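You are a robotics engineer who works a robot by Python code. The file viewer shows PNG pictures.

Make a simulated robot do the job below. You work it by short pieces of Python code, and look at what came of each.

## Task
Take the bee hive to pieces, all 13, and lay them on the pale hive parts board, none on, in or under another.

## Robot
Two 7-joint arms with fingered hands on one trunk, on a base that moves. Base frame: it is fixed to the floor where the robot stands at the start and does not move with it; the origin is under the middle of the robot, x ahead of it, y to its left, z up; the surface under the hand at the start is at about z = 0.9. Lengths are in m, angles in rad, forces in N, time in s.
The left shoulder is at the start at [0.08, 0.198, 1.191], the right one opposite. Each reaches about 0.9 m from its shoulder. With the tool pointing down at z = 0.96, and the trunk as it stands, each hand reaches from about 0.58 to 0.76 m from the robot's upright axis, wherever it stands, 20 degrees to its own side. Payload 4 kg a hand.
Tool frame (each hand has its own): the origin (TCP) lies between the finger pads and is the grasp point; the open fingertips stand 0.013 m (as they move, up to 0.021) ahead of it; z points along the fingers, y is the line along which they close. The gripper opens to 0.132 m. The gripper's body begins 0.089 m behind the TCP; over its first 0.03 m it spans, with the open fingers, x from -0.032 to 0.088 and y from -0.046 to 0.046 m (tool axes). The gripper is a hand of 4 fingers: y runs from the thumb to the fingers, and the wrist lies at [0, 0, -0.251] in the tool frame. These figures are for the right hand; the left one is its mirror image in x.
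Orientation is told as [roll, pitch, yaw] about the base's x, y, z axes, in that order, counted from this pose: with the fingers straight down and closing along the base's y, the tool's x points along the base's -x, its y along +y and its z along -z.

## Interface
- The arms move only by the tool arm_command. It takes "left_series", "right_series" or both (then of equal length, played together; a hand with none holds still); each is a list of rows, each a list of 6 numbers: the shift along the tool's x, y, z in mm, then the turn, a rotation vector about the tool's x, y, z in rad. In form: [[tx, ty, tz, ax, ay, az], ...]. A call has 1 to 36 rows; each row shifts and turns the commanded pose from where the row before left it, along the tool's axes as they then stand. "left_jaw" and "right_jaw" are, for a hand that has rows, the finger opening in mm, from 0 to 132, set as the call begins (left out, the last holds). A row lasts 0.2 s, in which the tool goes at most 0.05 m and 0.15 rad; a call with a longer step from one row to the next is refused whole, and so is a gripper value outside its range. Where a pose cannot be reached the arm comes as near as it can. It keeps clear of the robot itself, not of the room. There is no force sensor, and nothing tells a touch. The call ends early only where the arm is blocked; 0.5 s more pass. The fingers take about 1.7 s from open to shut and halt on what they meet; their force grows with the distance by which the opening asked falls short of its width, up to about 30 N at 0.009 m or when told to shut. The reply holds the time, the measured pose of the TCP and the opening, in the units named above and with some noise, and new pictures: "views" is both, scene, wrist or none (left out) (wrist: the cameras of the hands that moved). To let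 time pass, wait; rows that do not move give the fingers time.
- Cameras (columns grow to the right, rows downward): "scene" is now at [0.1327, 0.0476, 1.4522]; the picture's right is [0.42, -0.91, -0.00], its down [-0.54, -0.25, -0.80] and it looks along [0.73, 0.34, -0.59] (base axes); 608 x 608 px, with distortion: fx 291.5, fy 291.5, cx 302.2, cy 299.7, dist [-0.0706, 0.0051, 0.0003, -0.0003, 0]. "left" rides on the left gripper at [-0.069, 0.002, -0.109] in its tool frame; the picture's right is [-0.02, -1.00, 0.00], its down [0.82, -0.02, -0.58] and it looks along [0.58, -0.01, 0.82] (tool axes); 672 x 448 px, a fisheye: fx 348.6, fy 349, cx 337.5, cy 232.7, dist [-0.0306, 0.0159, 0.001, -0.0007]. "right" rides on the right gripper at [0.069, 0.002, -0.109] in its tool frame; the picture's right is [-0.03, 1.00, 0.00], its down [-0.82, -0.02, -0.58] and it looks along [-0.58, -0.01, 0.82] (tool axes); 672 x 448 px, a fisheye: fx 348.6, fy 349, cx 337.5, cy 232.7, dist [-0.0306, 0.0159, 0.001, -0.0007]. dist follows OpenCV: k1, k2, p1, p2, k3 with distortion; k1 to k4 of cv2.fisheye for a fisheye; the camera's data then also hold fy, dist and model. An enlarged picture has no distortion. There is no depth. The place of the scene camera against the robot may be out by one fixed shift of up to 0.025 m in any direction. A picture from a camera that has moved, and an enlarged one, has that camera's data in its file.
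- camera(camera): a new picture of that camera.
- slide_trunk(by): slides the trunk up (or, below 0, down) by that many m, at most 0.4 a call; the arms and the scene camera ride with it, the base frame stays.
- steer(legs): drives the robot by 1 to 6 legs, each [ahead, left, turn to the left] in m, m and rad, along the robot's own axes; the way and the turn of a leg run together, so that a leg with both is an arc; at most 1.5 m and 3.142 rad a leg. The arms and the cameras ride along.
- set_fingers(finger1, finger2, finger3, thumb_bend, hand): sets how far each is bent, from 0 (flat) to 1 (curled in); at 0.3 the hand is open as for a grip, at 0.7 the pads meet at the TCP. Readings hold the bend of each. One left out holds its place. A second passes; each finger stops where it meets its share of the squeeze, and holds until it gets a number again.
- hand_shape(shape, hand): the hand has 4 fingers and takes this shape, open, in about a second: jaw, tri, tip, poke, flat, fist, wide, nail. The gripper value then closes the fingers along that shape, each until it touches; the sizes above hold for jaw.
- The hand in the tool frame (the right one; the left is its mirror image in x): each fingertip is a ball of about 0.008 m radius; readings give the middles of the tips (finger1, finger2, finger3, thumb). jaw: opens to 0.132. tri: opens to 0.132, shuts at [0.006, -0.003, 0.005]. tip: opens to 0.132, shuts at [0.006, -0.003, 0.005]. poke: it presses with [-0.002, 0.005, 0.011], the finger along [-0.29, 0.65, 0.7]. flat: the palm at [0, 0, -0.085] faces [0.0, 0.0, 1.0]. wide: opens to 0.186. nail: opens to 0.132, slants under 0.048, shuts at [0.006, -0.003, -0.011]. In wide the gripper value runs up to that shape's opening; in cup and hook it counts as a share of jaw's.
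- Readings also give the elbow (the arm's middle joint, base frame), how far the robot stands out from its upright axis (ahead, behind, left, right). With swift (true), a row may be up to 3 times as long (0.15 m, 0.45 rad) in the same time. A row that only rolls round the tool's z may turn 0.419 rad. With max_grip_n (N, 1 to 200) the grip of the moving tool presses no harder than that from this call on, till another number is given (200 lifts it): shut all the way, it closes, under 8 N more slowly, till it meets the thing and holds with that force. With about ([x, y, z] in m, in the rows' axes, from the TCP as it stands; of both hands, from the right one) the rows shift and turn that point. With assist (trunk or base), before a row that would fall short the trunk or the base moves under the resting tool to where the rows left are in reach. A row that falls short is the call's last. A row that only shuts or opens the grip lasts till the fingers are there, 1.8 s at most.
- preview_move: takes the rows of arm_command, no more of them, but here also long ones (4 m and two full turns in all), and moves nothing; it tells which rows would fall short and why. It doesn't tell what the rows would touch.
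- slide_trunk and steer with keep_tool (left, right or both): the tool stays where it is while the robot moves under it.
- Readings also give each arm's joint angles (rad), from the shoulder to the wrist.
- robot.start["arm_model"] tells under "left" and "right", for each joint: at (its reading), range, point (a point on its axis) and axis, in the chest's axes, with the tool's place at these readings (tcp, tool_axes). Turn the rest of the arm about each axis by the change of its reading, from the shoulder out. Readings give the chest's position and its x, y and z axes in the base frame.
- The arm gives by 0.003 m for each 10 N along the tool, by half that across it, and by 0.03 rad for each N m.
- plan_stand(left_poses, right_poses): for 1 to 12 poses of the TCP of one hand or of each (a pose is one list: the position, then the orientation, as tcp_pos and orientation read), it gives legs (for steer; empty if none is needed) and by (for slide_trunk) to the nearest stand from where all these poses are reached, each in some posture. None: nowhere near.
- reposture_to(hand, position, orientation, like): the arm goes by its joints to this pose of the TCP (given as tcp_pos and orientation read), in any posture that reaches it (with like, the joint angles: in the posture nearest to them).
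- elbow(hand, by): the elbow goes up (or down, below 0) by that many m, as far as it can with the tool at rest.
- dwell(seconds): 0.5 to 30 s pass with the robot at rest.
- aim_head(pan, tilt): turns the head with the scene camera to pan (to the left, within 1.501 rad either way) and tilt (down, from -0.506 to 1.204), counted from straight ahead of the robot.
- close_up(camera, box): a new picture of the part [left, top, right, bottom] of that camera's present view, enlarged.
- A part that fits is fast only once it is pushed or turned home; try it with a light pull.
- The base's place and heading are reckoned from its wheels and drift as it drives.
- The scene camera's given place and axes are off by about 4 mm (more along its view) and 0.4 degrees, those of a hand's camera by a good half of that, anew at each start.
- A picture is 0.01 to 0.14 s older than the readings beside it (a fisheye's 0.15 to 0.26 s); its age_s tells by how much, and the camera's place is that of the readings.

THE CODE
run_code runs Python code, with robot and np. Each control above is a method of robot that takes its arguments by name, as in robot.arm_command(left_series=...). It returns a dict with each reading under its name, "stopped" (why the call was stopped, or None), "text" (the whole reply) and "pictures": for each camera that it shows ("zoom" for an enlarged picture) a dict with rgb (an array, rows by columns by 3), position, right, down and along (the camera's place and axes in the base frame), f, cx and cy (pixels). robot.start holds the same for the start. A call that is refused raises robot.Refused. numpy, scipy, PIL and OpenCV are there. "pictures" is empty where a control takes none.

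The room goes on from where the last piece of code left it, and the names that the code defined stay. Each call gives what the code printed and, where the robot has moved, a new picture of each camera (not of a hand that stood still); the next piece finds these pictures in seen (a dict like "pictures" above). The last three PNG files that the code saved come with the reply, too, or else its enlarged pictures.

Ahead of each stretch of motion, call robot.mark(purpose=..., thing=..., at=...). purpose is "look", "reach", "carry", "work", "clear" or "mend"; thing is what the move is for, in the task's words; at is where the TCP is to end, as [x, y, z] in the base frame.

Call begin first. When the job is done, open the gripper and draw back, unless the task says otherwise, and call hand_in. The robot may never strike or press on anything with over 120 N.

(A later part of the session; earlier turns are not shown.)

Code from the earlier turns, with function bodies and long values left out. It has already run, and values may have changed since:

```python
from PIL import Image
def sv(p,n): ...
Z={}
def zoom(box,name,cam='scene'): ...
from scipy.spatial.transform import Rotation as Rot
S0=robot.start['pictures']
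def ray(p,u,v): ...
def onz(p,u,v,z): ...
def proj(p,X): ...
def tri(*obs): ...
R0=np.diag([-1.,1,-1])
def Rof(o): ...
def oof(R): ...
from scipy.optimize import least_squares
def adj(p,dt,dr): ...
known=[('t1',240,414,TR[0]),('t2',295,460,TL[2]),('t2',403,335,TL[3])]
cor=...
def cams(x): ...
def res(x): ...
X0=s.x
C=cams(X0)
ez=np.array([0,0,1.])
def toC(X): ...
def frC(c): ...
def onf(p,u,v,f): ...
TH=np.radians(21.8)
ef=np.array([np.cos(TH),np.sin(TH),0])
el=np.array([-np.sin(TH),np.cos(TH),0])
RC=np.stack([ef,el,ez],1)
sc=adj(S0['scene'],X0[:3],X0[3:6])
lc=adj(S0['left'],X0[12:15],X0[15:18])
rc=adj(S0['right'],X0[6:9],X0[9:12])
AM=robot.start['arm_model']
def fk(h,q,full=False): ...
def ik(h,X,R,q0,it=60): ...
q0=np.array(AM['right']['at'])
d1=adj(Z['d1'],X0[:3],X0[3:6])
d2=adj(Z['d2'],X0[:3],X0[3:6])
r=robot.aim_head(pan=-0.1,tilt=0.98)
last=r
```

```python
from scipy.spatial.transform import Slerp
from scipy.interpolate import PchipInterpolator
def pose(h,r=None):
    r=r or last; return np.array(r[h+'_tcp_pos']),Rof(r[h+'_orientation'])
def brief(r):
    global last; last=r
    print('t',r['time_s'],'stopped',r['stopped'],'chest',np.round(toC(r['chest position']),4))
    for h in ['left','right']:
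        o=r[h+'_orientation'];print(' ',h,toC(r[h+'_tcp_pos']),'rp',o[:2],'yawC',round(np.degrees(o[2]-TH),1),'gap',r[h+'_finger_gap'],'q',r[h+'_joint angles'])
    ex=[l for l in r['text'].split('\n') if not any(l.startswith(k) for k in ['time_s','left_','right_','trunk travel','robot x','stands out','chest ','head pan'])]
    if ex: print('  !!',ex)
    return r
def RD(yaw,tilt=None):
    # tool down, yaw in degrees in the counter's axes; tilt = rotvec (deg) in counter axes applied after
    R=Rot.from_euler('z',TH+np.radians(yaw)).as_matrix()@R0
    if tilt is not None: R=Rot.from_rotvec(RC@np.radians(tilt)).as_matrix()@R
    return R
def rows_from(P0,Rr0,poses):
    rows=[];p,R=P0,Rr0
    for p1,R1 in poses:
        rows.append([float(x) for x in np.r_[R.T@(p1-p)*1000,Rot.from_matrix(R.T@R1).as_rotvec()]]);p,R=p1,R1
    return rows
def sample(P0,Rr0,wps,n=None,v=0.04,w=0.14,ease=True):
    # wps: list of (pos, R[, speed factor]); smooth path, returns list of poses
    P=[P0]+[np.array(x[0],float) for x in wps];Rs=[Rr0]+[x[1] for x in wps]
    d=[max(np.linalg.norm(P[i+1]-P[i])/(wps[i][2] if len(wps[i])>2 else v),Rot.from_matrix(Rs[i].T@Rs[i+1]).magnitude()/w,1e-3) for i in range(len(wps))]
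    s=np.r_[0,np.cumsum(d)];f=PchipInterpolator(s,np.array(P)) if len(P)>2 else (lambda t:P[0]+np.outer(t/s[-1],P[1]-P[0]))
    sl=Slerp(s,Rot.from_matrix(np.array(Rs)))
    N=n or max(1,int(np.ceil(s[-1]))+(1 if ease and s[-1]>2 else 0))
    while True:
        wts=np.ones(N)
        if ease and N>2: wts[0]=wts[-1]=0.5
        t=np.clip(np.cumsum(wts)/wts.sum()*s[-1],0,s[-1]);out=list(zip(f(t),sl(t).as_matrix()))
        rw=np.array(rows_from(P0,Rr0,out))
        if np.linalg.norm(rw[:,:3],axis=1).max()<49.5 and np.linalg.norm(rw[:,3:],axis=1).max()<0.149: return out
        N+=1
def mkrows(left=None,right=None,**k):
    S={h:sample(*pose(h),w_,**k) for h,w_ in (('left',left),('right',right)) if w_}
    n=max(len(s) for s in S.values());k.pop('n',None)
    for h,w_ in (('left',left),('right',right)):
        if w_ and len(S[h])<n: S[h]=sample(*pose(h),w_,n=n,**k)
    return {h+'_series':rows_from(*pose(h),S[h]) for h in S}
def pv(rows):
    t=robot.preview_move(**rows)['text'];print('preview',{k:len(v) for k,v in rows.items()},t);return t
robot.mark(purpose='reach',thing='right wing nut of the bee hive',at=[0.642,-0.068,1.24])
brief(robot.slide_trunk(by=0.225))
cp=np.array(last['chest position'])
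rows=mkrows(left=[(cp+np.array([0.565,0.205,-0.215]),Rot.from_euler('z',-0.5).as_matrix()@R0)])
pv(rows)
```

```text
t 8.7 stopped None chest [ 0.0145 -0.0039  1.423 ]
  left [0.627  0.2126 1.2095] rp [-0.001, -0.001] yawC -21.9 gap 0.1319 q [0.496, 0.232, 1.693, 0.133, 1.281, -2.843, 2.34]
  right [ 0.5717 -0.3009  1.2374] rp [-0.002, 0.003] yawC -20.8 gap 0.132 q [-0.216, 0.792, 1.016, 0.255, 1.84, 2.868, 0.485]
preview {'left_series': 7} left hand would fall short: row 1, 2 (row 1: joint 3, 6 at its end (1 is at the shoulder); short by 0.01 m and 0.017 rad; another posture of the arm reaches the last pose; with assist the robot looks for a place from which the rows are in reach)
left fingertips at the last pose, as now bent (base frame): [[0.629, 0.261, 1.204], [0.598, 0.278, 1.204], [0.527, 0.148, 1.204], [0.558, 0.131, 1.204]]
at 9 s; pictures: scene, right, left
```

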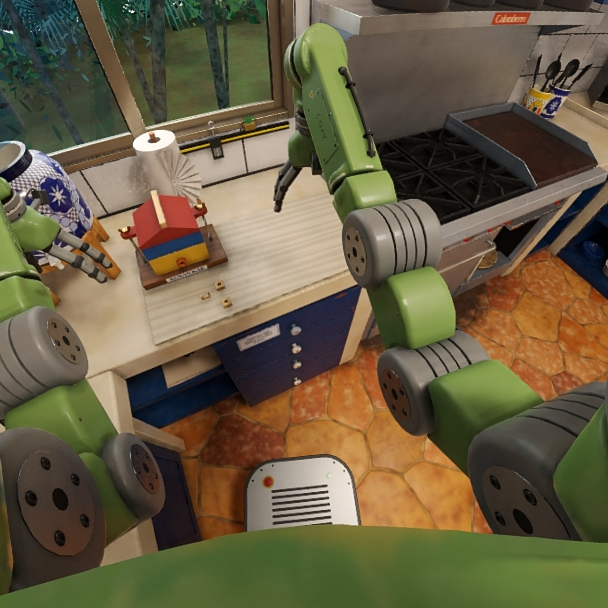

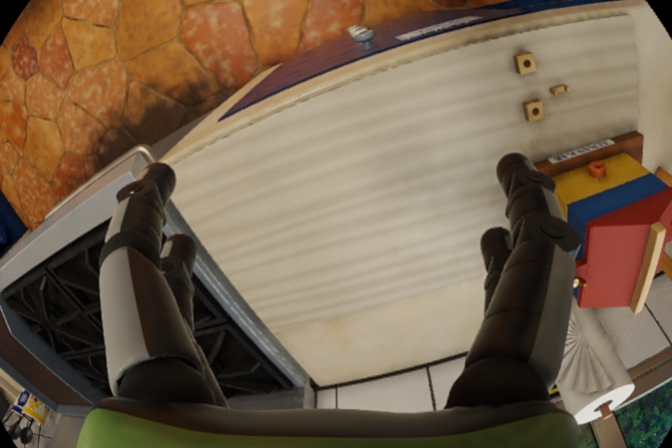

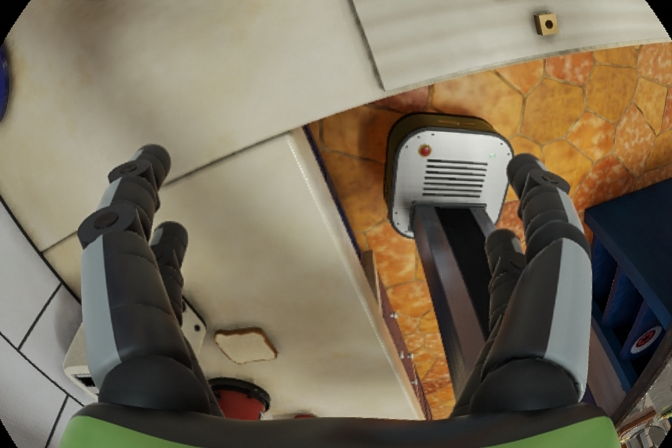

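```python
def A(p,cam):
    o={'scene':0,'right':6,'left':12}[cam]
    return p
S1=dict(seen)
zoom([90,360,290,560],'c1');zoom([300,100,520,320],'c2','left')
sh=cp+np.array([0.076,0.198,0])
wps=[]
for a,rr,dz in [(0.40,0.505,-0.215),(0.2,0.51,-0.215),(0.0,0.51,-0.215)]:
    wps.append((sh+np.array([rr*np.cos(a),rr*np.sin(a),dz]),Rot.from_euler('z',(a-0.5)*1.8).as_matrix()@R0))
rows=mkrows(left=wps);pv(rows)
```

```text
preview {'left_series': 8} every row is in reach
left fingertips at the last pose, as now bent (base frame): [[0.668, 0.23, 1.204], [0.646, 0.258, 1.204], [0.53, 0.166, 1.204], [0.552, 0.138, 1.204]]
at 9 s; pictures: scene, c1.png, c2.png
```

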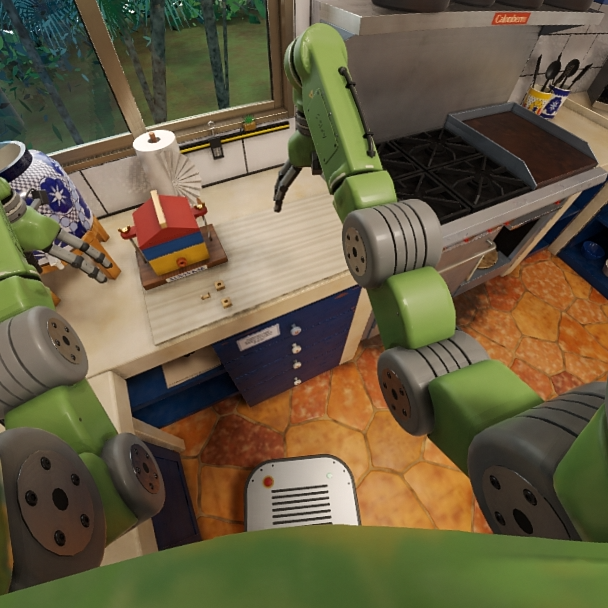

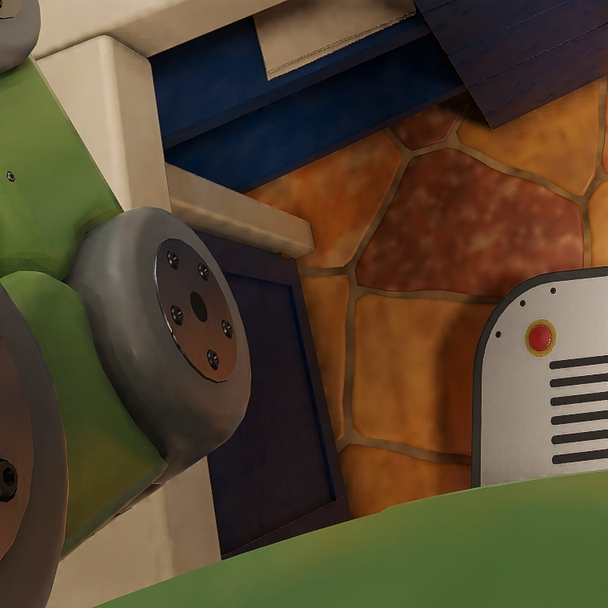

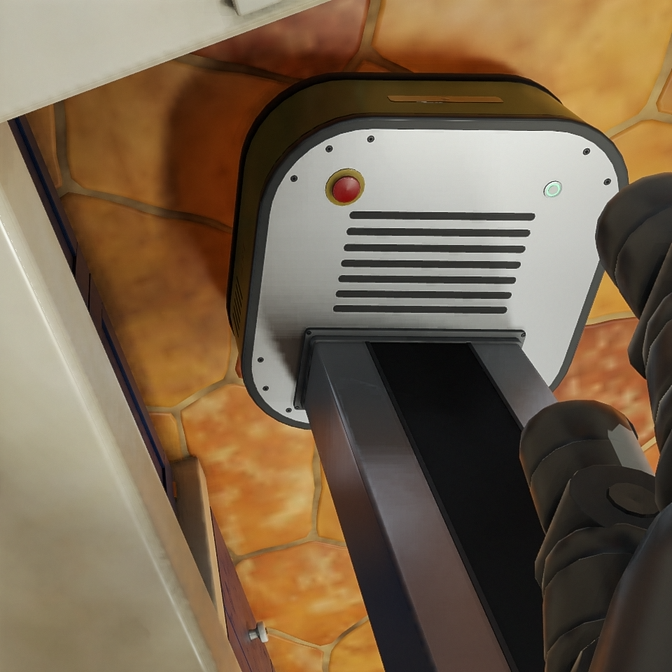

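```python
robot.mark(purpose='reach',thing='wing nuts of the bee hive',at=list(frC([0.846,0.148,1.208])))
r=brief(robot.arm_command(**rows,left_jaw=34))
if r['stopped'] is None and np.linalg.norm(pose('left')[0]-wps[-1][0])<0.01:
    brief(robot.steer(legs=[[0.253,0.003,0.360]]));print(last['robot x, y, heading'])
```

```text
t 10.8 stopped None chest [ 0.0124 -0.0051  1.4193]
  left [ 0.6326 -0.0384  1.2082] rp [0.001, 0.007] yawC -73.3 gap 0.0317 q [-0.019, 0.45, 1.422, 0.182, 1.26, -2.831, 1.939]
  right [ 0.5709 -0.3039  1.2381] rp [-0.002, 0.001] yawC -20.8 gap 0.132 q [-0.215, 0.803, 1.023, 0.237, 1.834, 2.871, 0.48]
  !! ["left joints allow a turn about the tool's z of: [4.887, -1.222]"]
t 13.7 stopped None chest [ 0.2681 -0.0457  1.4185]
  left [0.8568 0.1406 1.2085] rp [0.0, 0.004] yawC -52.6 gap 0.0343 q [-0.017, 0.45, 1.426, 0.178, 1.262, -2.829, 1.941]
  right [ 0.8952 -0.1278  1.2386] rp [-0.003, 0.002] yawC -0.4 gap 0.132 q [-0.215, 0.805, 1.021, 0.237, 1.834, 2.871, 0.48]
[0.2593, 0.0512, 0.37]
at 14 s; pictures: scene, right, left
```

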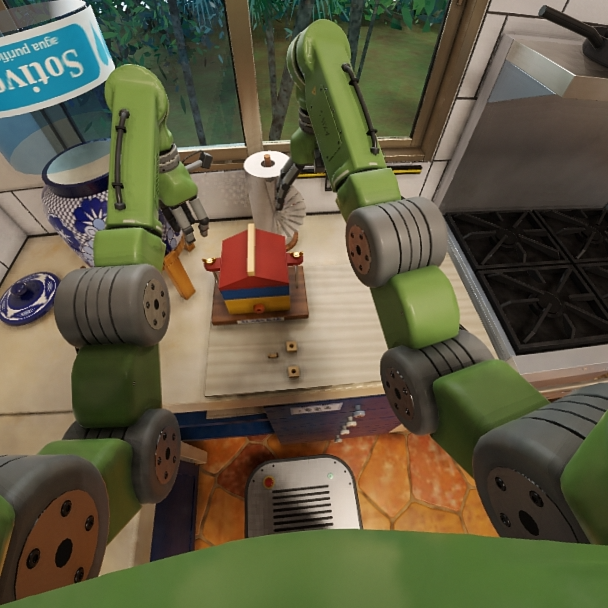

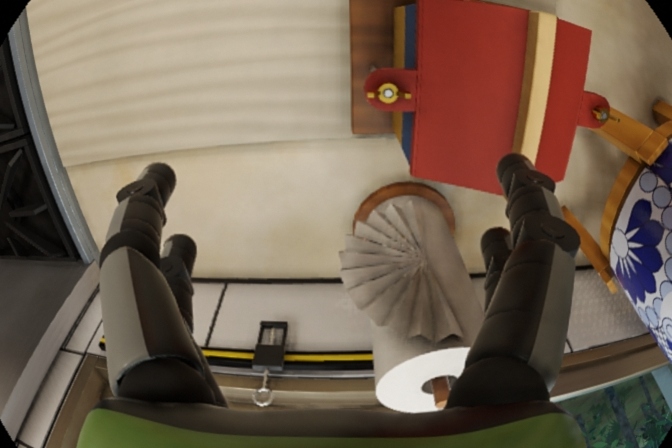

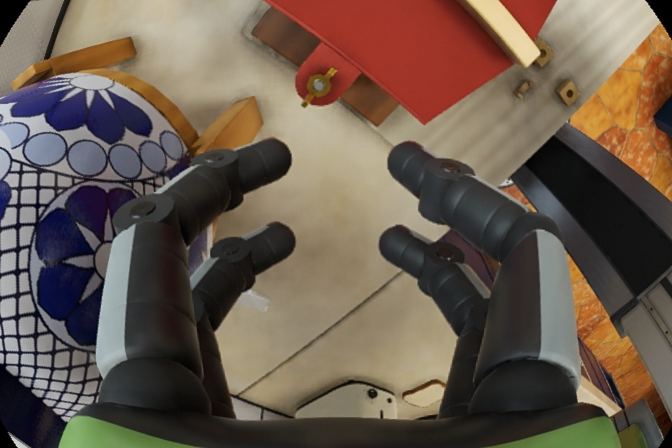

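```python
S2=dict(seen);st2=last
zoom([200,215,320,335],'z20');zoom([345,50,435,140],'r20','right');zoom([275,40,365,130],'l20','left')
```

```text
at 14 s; pictures: z20.png, r20.png, l20.png
```

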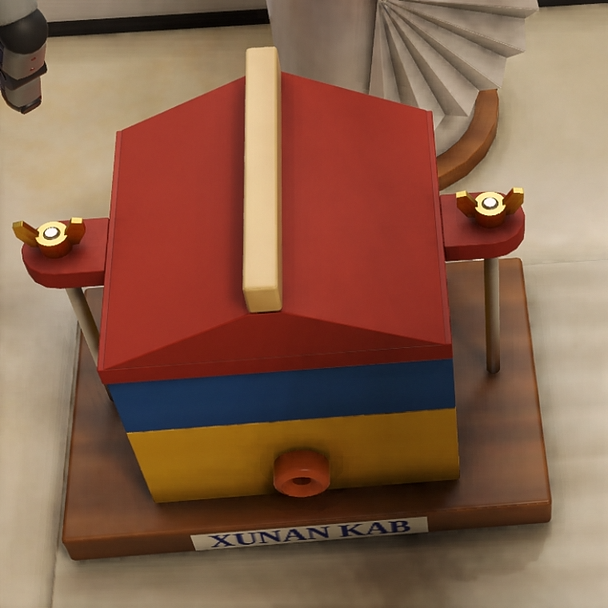

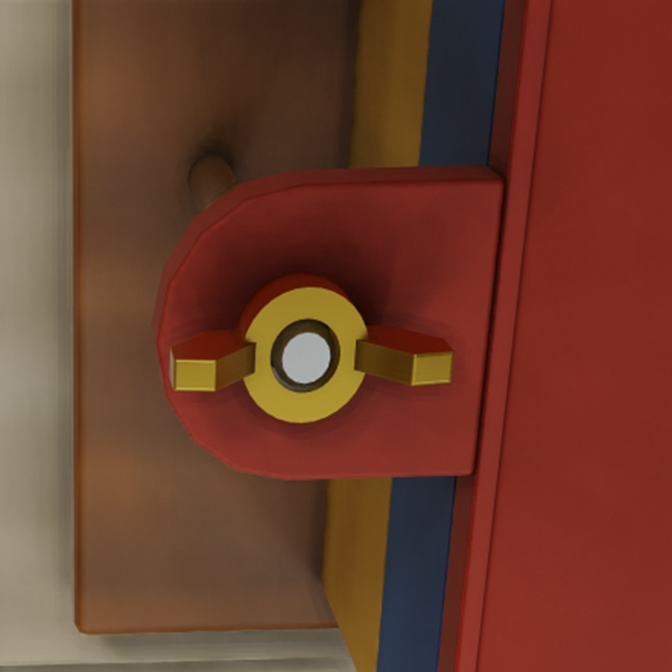

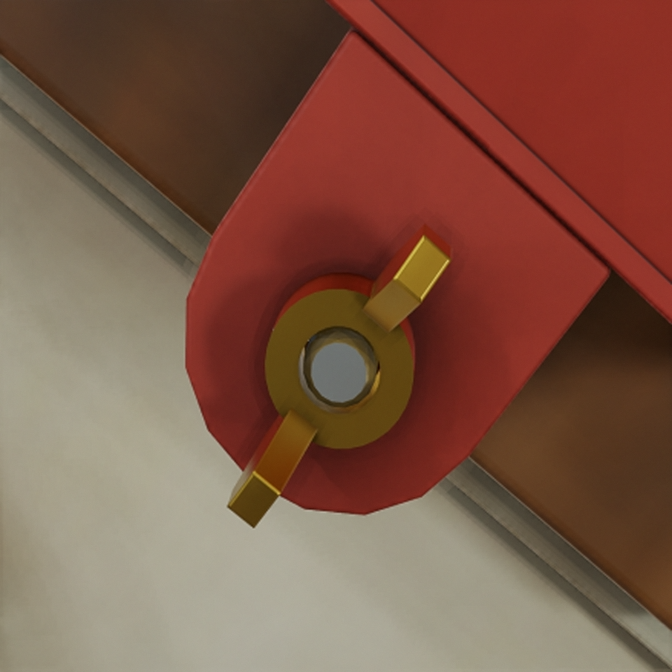

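```python
zoom([505,5,625,125],'r21','right');zoom([480,20,600,140],'l21','left');zoom([230,300,330,400],'z21')
```

```text
at 14 s; pictures: r21.png, l21.png, z21.png
```

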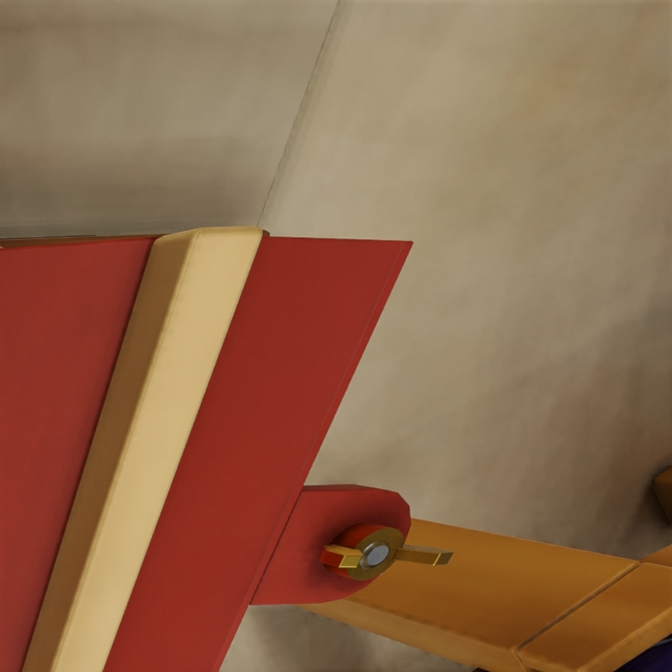

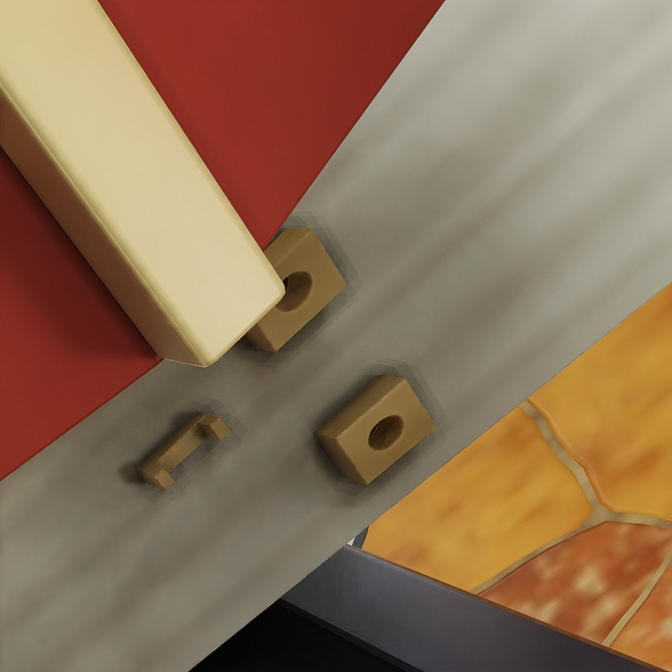

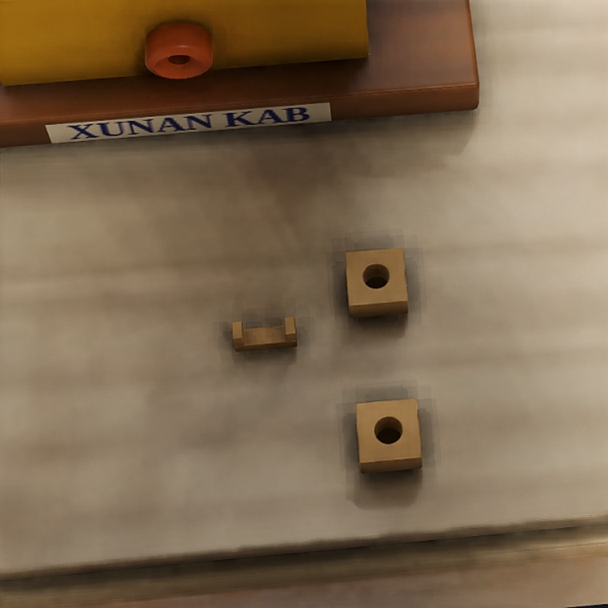

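```python
from PIL import ImageDraw
def tips(h,r=None):
    r=r or last;p,R=pose(h,r);return p+np.array(r[h+'_fingertips'])@R.T
def mark_img(p,pts,name,rad=None,col=(0,255,0)):
    im=Image.fromarray(p['rgb']).copy();d=ImageDraw.Draw(im)
    for X in np.atleast_2d(pts):
        u,v=proj(p,X)[0];d.line([u-4,v,u+4,v],fill=col);d.line([u,v-4,u,v+4],fill=col)
        if rad:
            ax=X-np.array(p['position']);ax/=np.linalg.norm(ax);a=np.cross(ax,[.3,.2,1]);a/=np.linalg.norm(a);b=np.cross(ax,a)
            t=np.linspace(0,2*np.pi,40);c=proj(p,X+rad*(np.outer(np.cos(t),a)+np.outer(np.sin(t),b)));d.line([tuple(x) for x in c],fill=col)
    im.save(name+'.png')
p=zoom([240,110,440,310],'l22','left');mark_img(p,tips('left'),'l22',0.008);print(proj(p,tips('left')))
p=zoom([110,110,570,310],'r22','right');mark_img(p,tips('right'),'r22',0.008);print(proj(p,tips('right')))
p=zoom([170,150,300,280],'z22');mark_img(p,np.r_[tips('left'),tips('right')],'z22',0.008);print(proj(p,np.r_[tips('left'),tips('right')]))
```

```text
[[105.8708 221.6759]
 [133.7168 465.4058]
 [507.3539 475.4762]
 [550.1026 226.276 ]]
[[572.4353 285.5918]
 [541.0022 383.4792]
 [129.3097 390.3019]
 [ 92.6331 295.9057]]
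[[106.0089 376.2907]
 [ 40.8079 412.9456]
 [ 95.6829 469.8308]
 [164.7818 431.9612]
 [506.5555 314.2221]
 [502.3286 262.5692]
 [801.8337 244.7541]
 [815.6987 294.8864]]
at 14 s; pictures: l22.png, r22.png, z22.png
```

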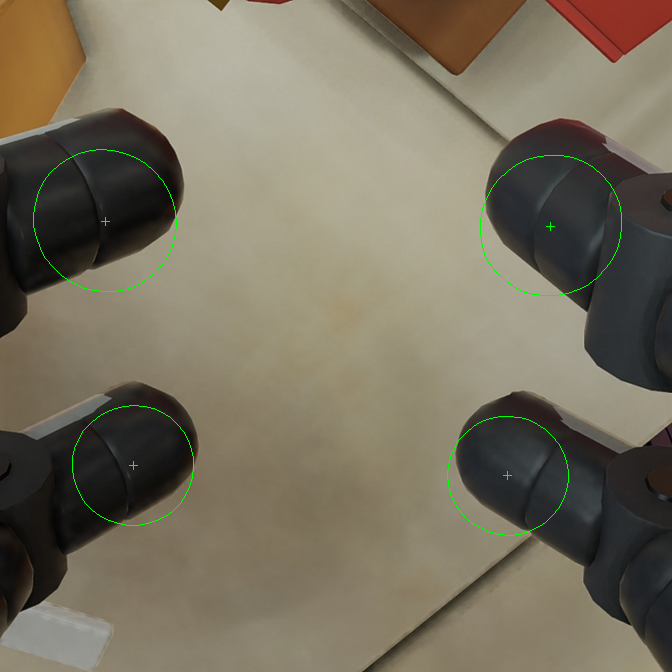

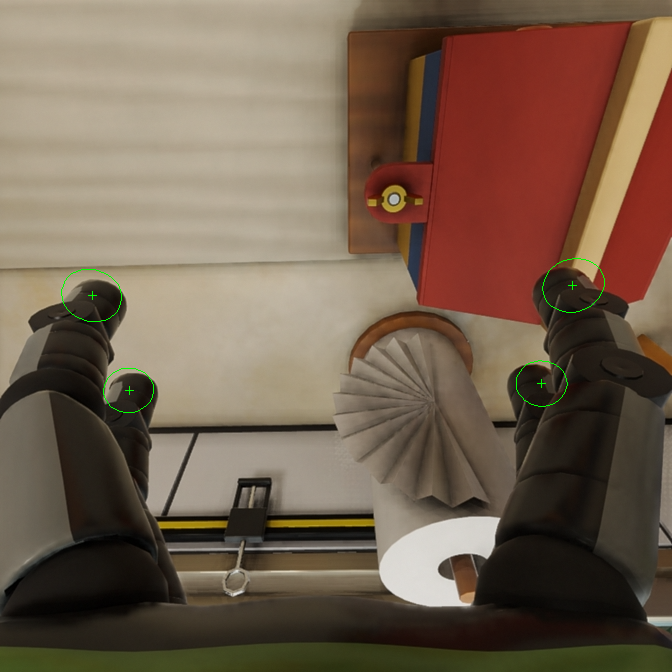

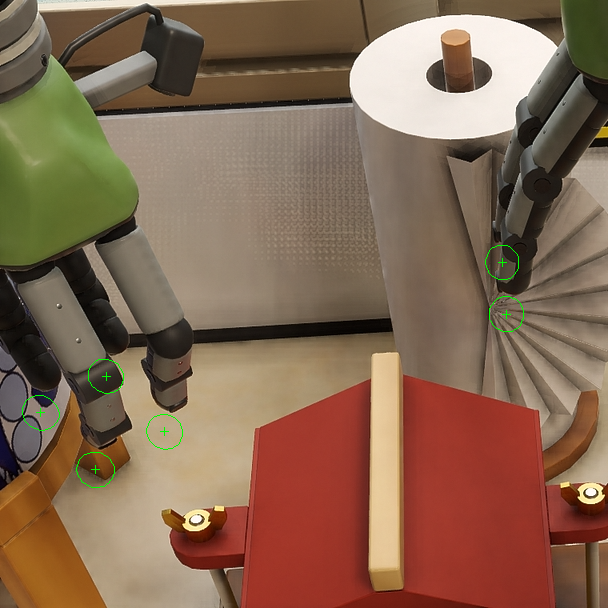

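```python
def camof(n): return {'z':'scene','t':'scene','d':'scene','s':'scene','r':'right','l':'left'}[n[0]]
def fix(p,cam,x=None):
    x=XC if x is None else x
    o={'scene':0,'right':6,'left':12}[cam]
    B=np.stack([p['right'],p['down'],p['along']],1)
    return adj(p,B@x[o:o+3]+(x[18:21] if cam=='scene' else 0),B@x[o+3:o+6])
def F(n,x=None): return fix(Z[n],camof(n),x)
Z['lf2']=S2['left'];Z['rf2']=S2['right'];Z['sf2']=S2['scene']
tl=tips('left',st2);tr=tips('right',st2)
KN=list(known)+[('l22',112,181,tl[0]),('l22',137,442,tl[1]),('l22',516,453,tl[2]),('l22',557,191,tl[3]),
 ('r22',564,294,tr[0]),('r22',533,387,tr[1]),('r22',134,395,tr[2]),('r22',98,307,tr[3]),
 ('z22',110,337,tl[0]),('z22',102,429,tl[2]),('z22',170,394,tl[3]),('z22',512,278,tr[0])]
PT={k:list(v) for k,v in cor.items() if k[:2] in('b1','b2') or k in('yFRb','yFR','entr','boardFL')}
PT.update({'rodR':[('z20',490,202),('r20',306,358)],'rodL':[('z20',51,232),('l20',338,372),('r21',376,553)],
'wLo':[('z20',18,225),('l20',254,500),('r21',444,559)],'wLi':[('z20',76,221),('l20',422,263),('r21',350,557)],
'wRi':[('z20',461,195),('r20',432,369)],'wRo':[('z20',517,191),('r20',195,375)],
'hFR':[('z20',280,288),('l21',287,290),('r21',195,231)],'hFL':[('z20',243,290),('l21',207,366),('r21',264,231)],
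'roofFL':[('z20',99,370),('r21',412,241),('l22',615,62)],'B2':[('z21',388,430),('l21',386,432)],'B1':[('z21',376,276),('l21',294,291)],
'rodRb':[('z20',493,369),('r20',212,178)],'baseBR2':[('z20',522,259),('r20',77,631)],
'earRi':[('z20',441,196),('r20',472,474)],'earLi':[('z20',108,218),('l20',353,32),('r21',249,604)],'roofBR':[('z20',433,111),('r22',417,303)]})
def res2(x):
    out=[];cache={}
    def G(n):
        if n not in cache: cache[n]=F(n,x)
        return cache[n]
    for n,u,v,X in KN:
        o,d=ray(G(n),u,v); out+=list(np.cross(X-o,d)/(0.0012 if camof(n)=='scene' else 0.0007))
    for k,ob in PT.items():
        X,_=tri(*[(G(n),u,v) for n,u,v in ob])
        for n,u,v in ob:
            o,d=ray(G(n),u,v); out+=list(np.cross(X-o,d)/0.0007)
    out+=list(x[0:3]/0.004)+list(x[3:6]/0.005)+list(x[6:9]/0.0025)+list(x[9:12]/0.004)+list(x[12:15]/0.0025)+list(x[15:18]/0.004)+list(x[18:21]/0.012)
    return np.array(out)
s=least_squares(res2,np.zeros(21));XC=s.x;print(XC,s.cost)
W={}
for k,ob in PT.items():
    X,e=tri(*[(F(n),u,v) for n,u,v in ob]);W[k]=X;print(k,toC(X),e)
for n,u,v,X in KN:
    o,d=ray(F(n),u,v);print(n,round(np.linalg.norm(np.cross(X-o,d)),4),end=';')
```

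```text
[-0.001  -0.0004 -0.0003 -0.0031 -0.004  -0.0035  0.0002 -0.0018 -0.0045  0.002   0.0008  0.0005 -0.0003  0.0028  0.0023 -0.0042 -0.0037 -0.0026
 -0.0083 -0.002  -0.0132] 17.935233227359806
b2hole [ 0.6258 -0.057   0.9259] [0.0001, 0.0001]
b2FR [ 0.6134 -0.0693  0.9255] [0.0002, 0.0002]
b2BR [ 0.6381 -0.07    0.9259] [0.0002, 0.0002]
b2FRb [ 0.6132 -0.0699  0.9132] [0.0002, 0.0002]
b1hole [ 0.6959 -0.057   0.9256] [0.0001, 0.0001]
b1FR [ 0.6832 -0.0697  0.9253] [0.0001, 0.0001]
b1BR [ 0.7078 -0.07    0.9259] [0.0, 0.0]
b1FL [ 0.6836 -0.0439  0.925 ] [0.0, 0.0]
b1FRb [ 0.6824 -0.0703  0.9131] [0.0, 0.0]
b1FLb [ 0.6833 -0.0446  0.9125] [0.0001, 0.0001]
yFRb [ 0.7981 -0.0625  0.9399] [0.0004, 0.0004]
yFR [ 0.8015 -0.0625  1.008 ] [0.0003, 0.0003]
entr [0.7904 0.0224 0.9676] [0.0001, 0.0001]
boardFL [0.5862 0.1667 0.9117] [0.0002, 0.0002]
rodR [ 0.8802 -0.087   1.0794] [0.0, 0.0]
rodL [0.8801 0.133  1.0805] [0.0003, 0.0001, 0.0004]
wLo [0.8802 0.1474 1.0881] [0.0004, 0.0002, 0.0005]
wLi [0.8799 0.1185 1.0874] [0.0005, 0.0005, 0.0006]
wRi [ 0.8806 -0.0724  1.0858] [0.0, 0.0]
wRo [ 0.8805 -0.1011  1.0856] [0.0003, 0.0003]
hFR [0.8006 0.0151 1.1202] [0.0007, 0.0007, 0.0005]
hFL [0.801  0.0308 1.1206] [0.0003, 0.0004, 0.0006]
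roofFL [0.8004 0.1074 1.0697] [0.0003, 0.0001, 0.0002]
B2 [ 0.6297 -0.0558  0.9253] [0.0003, 0.0003]
B1 [ 0.6994 -0.0561  0.9256] [0.0003, 0.0003]
rodRb [ 0.8796 -0.086   0.9358] [0.0003, 0.0003]
baseBR2 [ 0.9631 -0.1112  0.9345] [0.0005, 0.0005]
earRi [ 0.8981 -0.0623  1.0673] [0.0004, 0.0004]
earLi [0.8977 0.1084 1.0689] [0.0002, 0.0002, 0.0002]
roofBR [ 0.958  -0.063   1.0691] [0.0006, 0.0006]
t1 0.0011;t2 0.0004;t2 0.0001;l22 0.0008;l22 0.0003;l22 0.0003;l22 0.0007;r22 0.0004;r22 0.0006;r22 0.0002;r22 0.0009;z22 0.0008;z22 0.0013;z22 0.0001;z22 0.0017;
at 14 s; pictures: none, as the robot has not moved
```

```python
print(last['left_fingertips'])
nutR=np.array([0.8802,-0.0868]);nutL=np.array([0.8801,0.133])
rows=mkrows(right=[(frC([0.884,-0.095,1.17]),RD(-55)),(frC([*nutR,1.116]),RD(-90))])
t=pv(rows)
if 'every row' in t:
    robot.mark(purpose='reach',thing='right wing nut',at=list(frC([*nutR,1.088])))
    brief(robot.arm_command(**rows,right_jaw=20));print(last['right_fingertips'])
    p=zoom([250,110,430,290],'r23','right');mark_img(F('r23'),np.r_[tips('right'),[W['rodR'],W['wRi'],W['wRo']]],'r23')
```

```text
[[-0.0179, 0.0252, 0.005], [0.0177, 0.0248, 0.0054], [0.018, -0.0253, 0.0053], [-0.0184, -0.0258, 0.0056]]
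preview {'right_series': 13} every row is in reach
right fingertips at the last pose, as now bent (base frame): [[0.908, 0.288, 1.112], [0.921, 0.255, 1.112], [0.784, 0.2, 1.112], [0.771, 0.233, 1.112]]
t 17.4 stopped None chest [ 0.2659 -0.0463  1.4265]
  left [0.8557 0.1395 1.2077] rp [0.0, 0.003] yawC -52.6 gap 0.0343 q [-0.017, 0.426, 1.41, 0.215, 1.251, -2.817, 1.929]
  right [ 0.8774 -0.0875  1.1177] rp [0.003, -0.002] yawC -90.2 gap 0.0196 q [-0.291, 0.559, 0.757, 0.682, 2.04, 2.641, 2.33]
  !! ["right joints allow a turn about the tool's z of: [0.873, -5.585]"]
[[0.0179, 0.0182, 0.0042], [-0.0171, 0.018, 0.0054], [-0.0188, -0.0185, 0.0041], [0.0186, -0.0186, 0.0052]]
at 17 s; pictures: scene, right, r23.png
```

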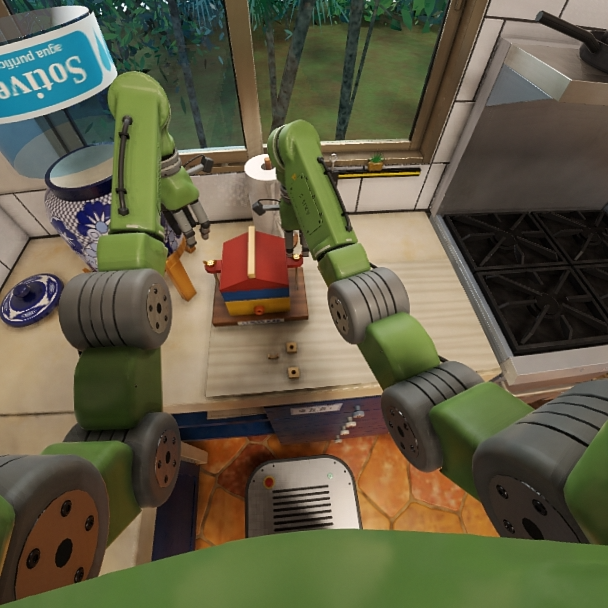

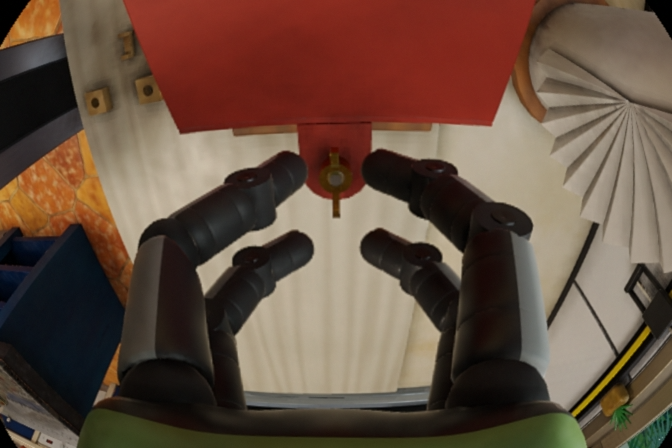

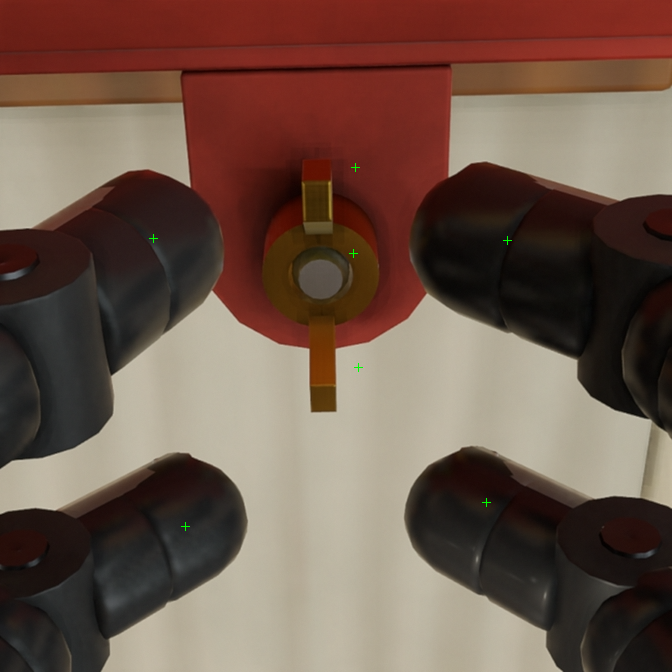

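```python
st3=last;Z['rf3']=seen['right'];tr3=tips('right')
KN+=[('r23',483,235,tr3[0]),('r23',467,508,tr3[1]),('r23',185,515,tr3[2]),('r23',150,243,tr3[3])]
PT['rodR'].append(('r23',321,274));PT['wRi'].append(('r23',317,192));PT['wRo'].append(('r23',323,398));PT['earRi'].append(('r23',450,66))
PT['B2'].append(('rf3',97,102));PT['B1'].append(('rf3',148,90));PT['roofBR'].append(('rf3',492,123))
s=least_squares(res2,XC);XC=s.x;print(XC,s.cost)
for k,ob in PT.items():
    X,e=tri(*[(F(n),u,v) for n,u,v in ob]);W[k]=X
    if k[0]!='b' : print(k,toC(X),e)
for n,u,v,X in KN:
    o,d=ray(F(n),u,v);print(n,round(np.linalg.norm(np.cross(X-o,d)),4),end=';')
p,R=pose('right');print()
for z in [1.078,1.080,1.082]: print(toC(onz(F('r23'),321,274,z)),toC(p))
a=onz(F('r23'),317,180,1.087);b=onz(F('r23'),323,411,1.087);print(np.linalg.norm(a-b),toC(a),toC(b))
```

```text
[-0.002  -0.0009 -0.0023 -0.0029 -0.0019 -0.0038  0.0019 -0.0013 -0.0055  0.0063 -0.0041  0.0023 -0.0003  0.003   0.0024 -0.0035 -0.0025 -0.001
 -0.0068 -0.0009 -0.0151] 44.323814329625925
yFRb [ 0.7982 -0.0628  0.9397] [0.0007, 0.0007]
yFR [ 0.802  -0.0627  1.0076] [0.0005, 0.0005]
entr [0.791  0.0222 0.9671] [0.0003, 0.0003]
rodR [ 0.8773 -0.0868  1.0844] [0.0004, 0.0008, 0.0005]
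rodL [0.8797 0.1324 1.0819] [0.0004, 0.0002, 0.0005]
wLo [0.8798 0.1468 1.0895] [0.0003, 0.0001, 0.0004]
wLi [0.8794 0.1181 1.0889] [0.0005, 0.0006, 0.0007]
wRi [ 0.8775 -0.0725  1.091 ] [0.0005, 0.001, 0.0007]
wRo [ 0.877  -0.1009  1.0919] [0.001, 0.001, 0.0008]
hFR [0.8005 0.0153 1.1218] [0.001, 0.0006, 0.0006]
hFL [0.8008 0.0309 1.1222] [0.0004, 0.0001, 0.0004]
roofFL [0.8003 0.1071 1.0714] [0.0004, 0.0004, 0.0003]
B2 [ 0.6303 -0.0558  0.9266] [0.0003, 0.0007, 0.0006]
B1 [ 0.6994 -0.056   0.9282] [0.0001, 0.0005, 0.0004]
rodRb [ 0.8772 -0.0861  0.9407] [0.0002, 0.0002]
earRi [ 0.8947 -0.0629  1.073 ] [0.0008, 0.0011, 0.0008]
earLi [0.8972 0.1079 1.0704] [0.0002, 0.0001, 0.0002]
roofBR [ 0.9562 -0.0627  1.0712] [0.0009, 0.0009, 0.0006]
t1 0.0012;t2 0.0006;t2 0.0004;l22 0.0009;l22 0.0004;l22 0.0004;l22 0.0004;r22 0.0017;r22 0.0012;r22 0.0004;r22 0.0004;z22 0.0013;z22 0.0019;z22 0.0006;z22 0.0018;r23 0.0015;r23 0.0014;r23 0.0018;r23 0.0006;
[ 0.8767 -0.0901  1.078 ] [ 0.8774 -0.0875  1.1177]
[ 0.8767 -0.0891  1.08  ] [ 0.8774 -0.0875  1.1177]
[ 0.8767 -0.0881  1.082 ] [ 0.8774 -0.0875  1.1177]
0.034019472435126284 [ 0.8768 -0.0728  1.087 ] [ 0.8764 -0.1068  1.087 ]
at 17 s; pictures: none, as the robot has not moved
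```

```python
def shot(n):
    return (camof(n),)+tuple(np.round(Z[n]['position'],4))
def bundle(x0=None,sp=0.0012,sr=0.003):
    names=sorted({n for n,*_ in KN}|{n for ob in PT.values() for n,_,_ in ob});sh=sorted({shot(n) for n in names});ix={s_:21+6*i for i,s_ in enumerate(sh)}
    loc={}
    for n,u,v in [k[:3] for k in KN]+[o for ob in PT.values() for o in ob]:
        o,d=ray(Z[n],u,v);B=np.stack([Z[n]['right'],Z[n]['down'],Z[n]['along']],1);loc[(n,u,v)]=np.linalg.solve(B,d)
    def cam(n,x,own=False):
        p=fix(Z[n],camof(n),x)
        if not own:
            i=ix[shot(n)];p=adj(p,x[i:i+3],x[i+3:i+6])
        return p['position'],np.stack([p['right'],p['down'],p['along']],1)
    def solve(x,pts=False):
        out=[];c={n:cam(n,x) for n in names};P={}
        for n,u,v,X in KN:
            o,B=cam(n,x,True) if camof(n)!='scene' else c[n];d=B@loc[(n,u,v)]
            out+=list(np.cross(X-o,d)/(0.0015 if camof(n)=='scene' else 0.0006))
        for k,ob in PT.items():
            rs=[(c[n][0],c[n][1]@loc[(n,u,v)]) for n,u,v in ob];Ms=[np.eye(3)-np.outer(d,d)/(d@d) for o,d in rs]
            X=np.linalg.solve(sum(Ms),sum(M@o for M,(o,d) in zip(Ms,rs)));P[k]=X
            for M,(o,d) in zip(Ms,rs): out+=list(M@(X-o)/0.0004)
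        out+=list(x[0:3]/0.004)+list(x[3:6]/0.005)+list(x[6:9]/0.0025)+list(x[9:12]/0.004)+list(x[12:15]/0.0025)+list(x[15:18]/0.004)+list(x[18:21]/0.012)
        for s_,i in ix.items(): out+=list(x[i:i+3]/sp)+list(x[i+3:i+6]/sr)
        return P if pts else np.array(out)
    s=least_squares(solve,np.r_[XC,np.zeros(6*len(sh))]);return s.x,solve(s.x,True),ix,s.cost
x,W,ix,c=bundle();XC=x[:21];print(c,XC)
for s_,i in ix.items(): print(s_[0],toC(np.array(s_[1:])),toC(x[i:i+3]),toC(x[i+3:i+6]))
for k in W: print(k,toC(W[k]))
i=ix[shot('r23')];o=F('r23')['position'];Rr=Rot.from_rotvec(x[i+3:i+6]).as_matrix()
for k in ['rodR','wRi','wRo','earRi']: print('as read',k,toC(o+Rr.T@(W[k]-o-x[i:i+3])))
```

```text
55.341037472343814 [-0.0007  0.0008 -0.0003 -0.0065 -0.0008 -0.0046  0.0022 -0.0023 -0.0049 -0.0023 -0.0069  0.0013 -0.0001  0.0032  0.002  -0.0018 -0.0044 -0.0028
 -0.0061  0.0011 -0.0096]
left [0.6902 0.1863 1.0962] [ 0.     -0.0001 -0.    ] [-0.0002 -0.0001  0.0001]
left [0.9018 0.0839 1.3171] [-0.0007 -0.0007 -0.0003] [ 0.0018 -0.0013  0.0001]
right [ 0.4946 -0.278   1.0963] [-0.0004 -0.0005 -0.    ] [-0.0003  0.0002 -0.0007]
right [ 0.8257 -0.1255  1.3486] [-0.0019 -0.0004  0.0009] [-0.0012  0.0007  0.0002]
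right [ 0.8775 -0.0195  1.2265] [ 0.002   0.0011 -0.001 ] [ 0.0004  0.0003 -0.0001]
scene [ 0.1409 -0.0051  1.4522] [-0.0002  0.0001 -0.0002] [0.0005 0.0012 0.001 ]
scene [ 0.3842 -0.0548  1.6457] [ 0.0002 -0.0001  0.0001] [-0.0014  0.0013  0.0008]
b2hole [ 0.6274 -0.0571  0.9243]
b2FR [ 0.6148 -0.0695  0.9242]
b2BR [ 0.6396 -0.0703  0.9245]
b2FRb [ 0.6146 -0.0701  0.9118]
b1hole [ 0.6978 -0.0572  0.9238]
b1FR [ 0.6849 -0.07    0.9237]
b1BR [ 0.7097 -0.0703  0.9242]
b1FL [ 0.6855 -0.0441  0.9232]
b1FRb [ 0.6841 -0.0706  0.9113]
b1FLb [ 0.6852 -0.0449  0.9106]
yFRb [ 0.8005 -0.0629  0.938 ]
yFR [ 0.8035 -0.0627  1.0065]
entr [0.7932 0.0225 0.9653]
boardFL [0.5863 0.1665 0.9117]
rodR [ 0.8786 -0.0876  1.0812]
rodL [0.8798 0.1324 1.0798]
wLo [0.8799 0.1469 1.0874]
wLi [0.8795 0.118  1.0869]
wRi [ 0.8787 -0.0731  1.0878]
wRo [ 0.8783 -0.1019  1.0888]
hFR [0.8001 0.0146 1.1207]
hFL [0.8005 0.0303 1.1211]
roofFL [0.8001 0.1068 1.0694]
B2 [ 0.6295 -0.057   0.9231]
B1 [ 0.699  -0.0572  0.9246]
rodRb [ 0.8789 -0.0875  0.9355]
baseBR2 [ 0.9631 -0.1129  0.933 ]
earRi [ 0.8962 -0.0635  1.0696]
earLi [0.8975 0.1078 1.0682]
roofBR [ 0.9586 -0.0633  1.0672]
as read rodR [ 0.8767 -0.0887  1.0821]
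as read wRi [ 0.8768 -0.0742  1.0888]
as read wRo [ 0.8763 -0.103   1.0898]
as read earRi [ 0.8942 -0.0646  1.0705]
at 17 s; pictures: none, as the robot has not moved
```

```python
p0,Rg=pose('right')
def rel(h,dC,n=None,v=0.02):
    # straight shift (counter axes) as rows, no turn
    p,R=pose(h);d=R.T@frC(dC)*1000;N=n or max(1,int(np.ceil(np.linalg.norm(dC)/v)))
    return [[float(d[0]/N),float(d[1]/N),float(d[2]/N),0,0,0]]*N
ZR=[[0,0,0,0,0,0]]
brief(robot.arm_command(right_series=rel('right',[-0.0004,-0.001,-0.0297],3)))
robot.mark(purpose='work',thing='right wing nut: grip and unscrew',at=list(last['right_tcp_pos']))
brief(robot.arm_command(right_series=ZR,right_jaw=0,max_grip_n=20));print(last['right_fingertips'],last['right_bend'])
p=zoom([250,110,430,290],'r24','right');p=zoom([270,225,330,285],'z24')
```

```text
t 18.3 stopped None chest [ 0.2659 -0.0464  1.4265]
  left [0.8557 0.1394 1.2076] rp [0.0, 0.003] yawC -52.6 gap 0.0343 q [-0.017, 0.426, 1.41, 0.215, 1.25, -2.817, 1.929]
  right [ 0.8761 -0.0885  1.0859] rp [0.001, -0.002] yawC -90.2 gap 0.0196 q [-0.293, 0.548, 0.656, 0.757, 2.108, 2.559, 2.398]
  !! ["right joints allow a turn about the tool's z of: [0.873, -5.585]"]
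t 19.6 stopped None chest [ 0.268  -0.0459  1.427 ]
  left [0.8566 0.1412 1.2084] rp [0.0, 0.003] yawC -52.6 gap 0.0343 q [-0.017, 0.426, 1.41, 0.215, 1.251, -2.817, 1.929]
  right [ 0.8776 -0.0884  1.0865] rp [0.003, -0.004] yawC -90.2 gap 0.0001 q [-0.291, 0.55, 0.653, 0.757, 2.108, 2.555, 2.4]
  !! ["right joints allow a turn about the tool's z of: [0.873, -5.585]"]
[[0.0182, 0.0077, 0.0036], [-0.018, 0.0084, 0.0049], [-0.018, -0.0051, 0.0035], [0.0177, -0.0034, 0.0032]] [0.7, 0.7, 0.71, 0.72]
at 20 s; pictures: scene, right, r24.png, z24.png
```

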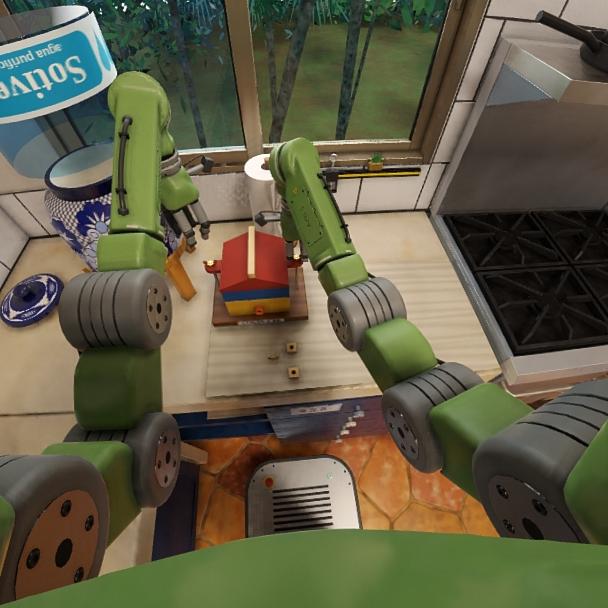

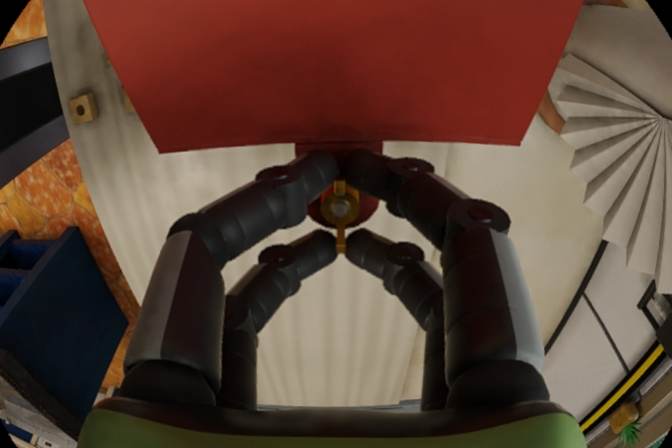

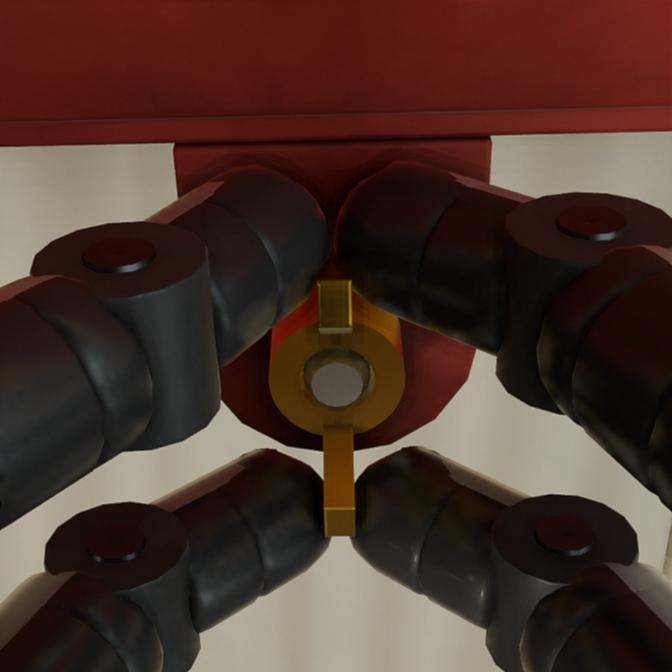

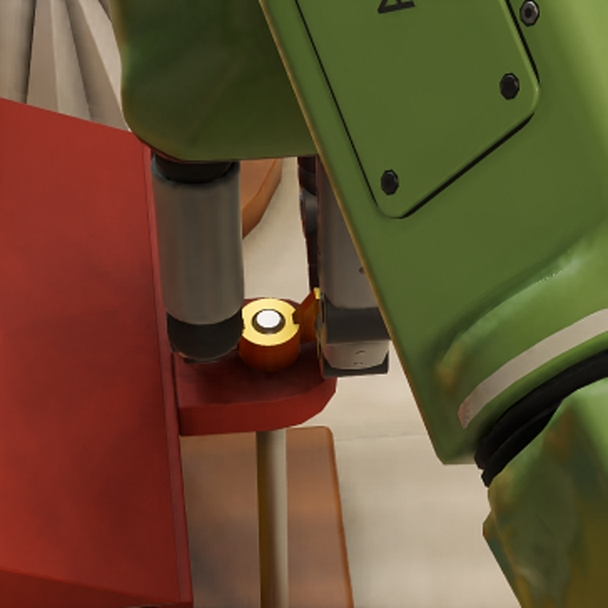

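```python
def roll(total,dz=0.0,step=0.4,ease=True):
    N=int(np.ceil(abs(total)/step))+(1 if ease else 0);w=np.ones(N)
    if ease and N>2: w[0]=w[-1]=0.5
    w/=w.sum();return [[0,0,float(-dz*1000*a),0,0,float(total*a)] for a in w]
brief(robot.arm_command(right_series=roll(-0.785,0.0003,0.2,False)));print(last['right_fingertips'],last['right_bend'])
p=zoom([250,110,430,290],'r25','right');p=zoom([270,225,330,285],'z25')
```

```text
t 20.8 stopped None chest [ 0.2684 -0.046   1.4272]
  left [0.857  0.1409 1.2083] rp [0.0, 0.004] yawC -52.6 gap 0.0343 q [-0.017, 0.422, 1.415, 0.213, 1.251, -2.819, 1.93]
  right [ 0.8781 -0.0883  1.0866] rp [0.004, -0.005] yawC -45.2 gap 0.0001 q [-0.293, 0.511, 0.77, 0.646, 2.171, 2.477, 1.681]
  !! ["right joints allow a turn about the tool's z of: [1.571, -4.887]"]
[[0.0182, 0.0077, 0.0036], [-0.0177, 0.0072, 0.0048], [-0.018, -0.0051, 0.0035], [0.0188, -0.0019, 0.003]] [0.7, 0.7, 0.71, 0.73]
at 22 s; pictures: scene, right, r25.png, z25.png
```

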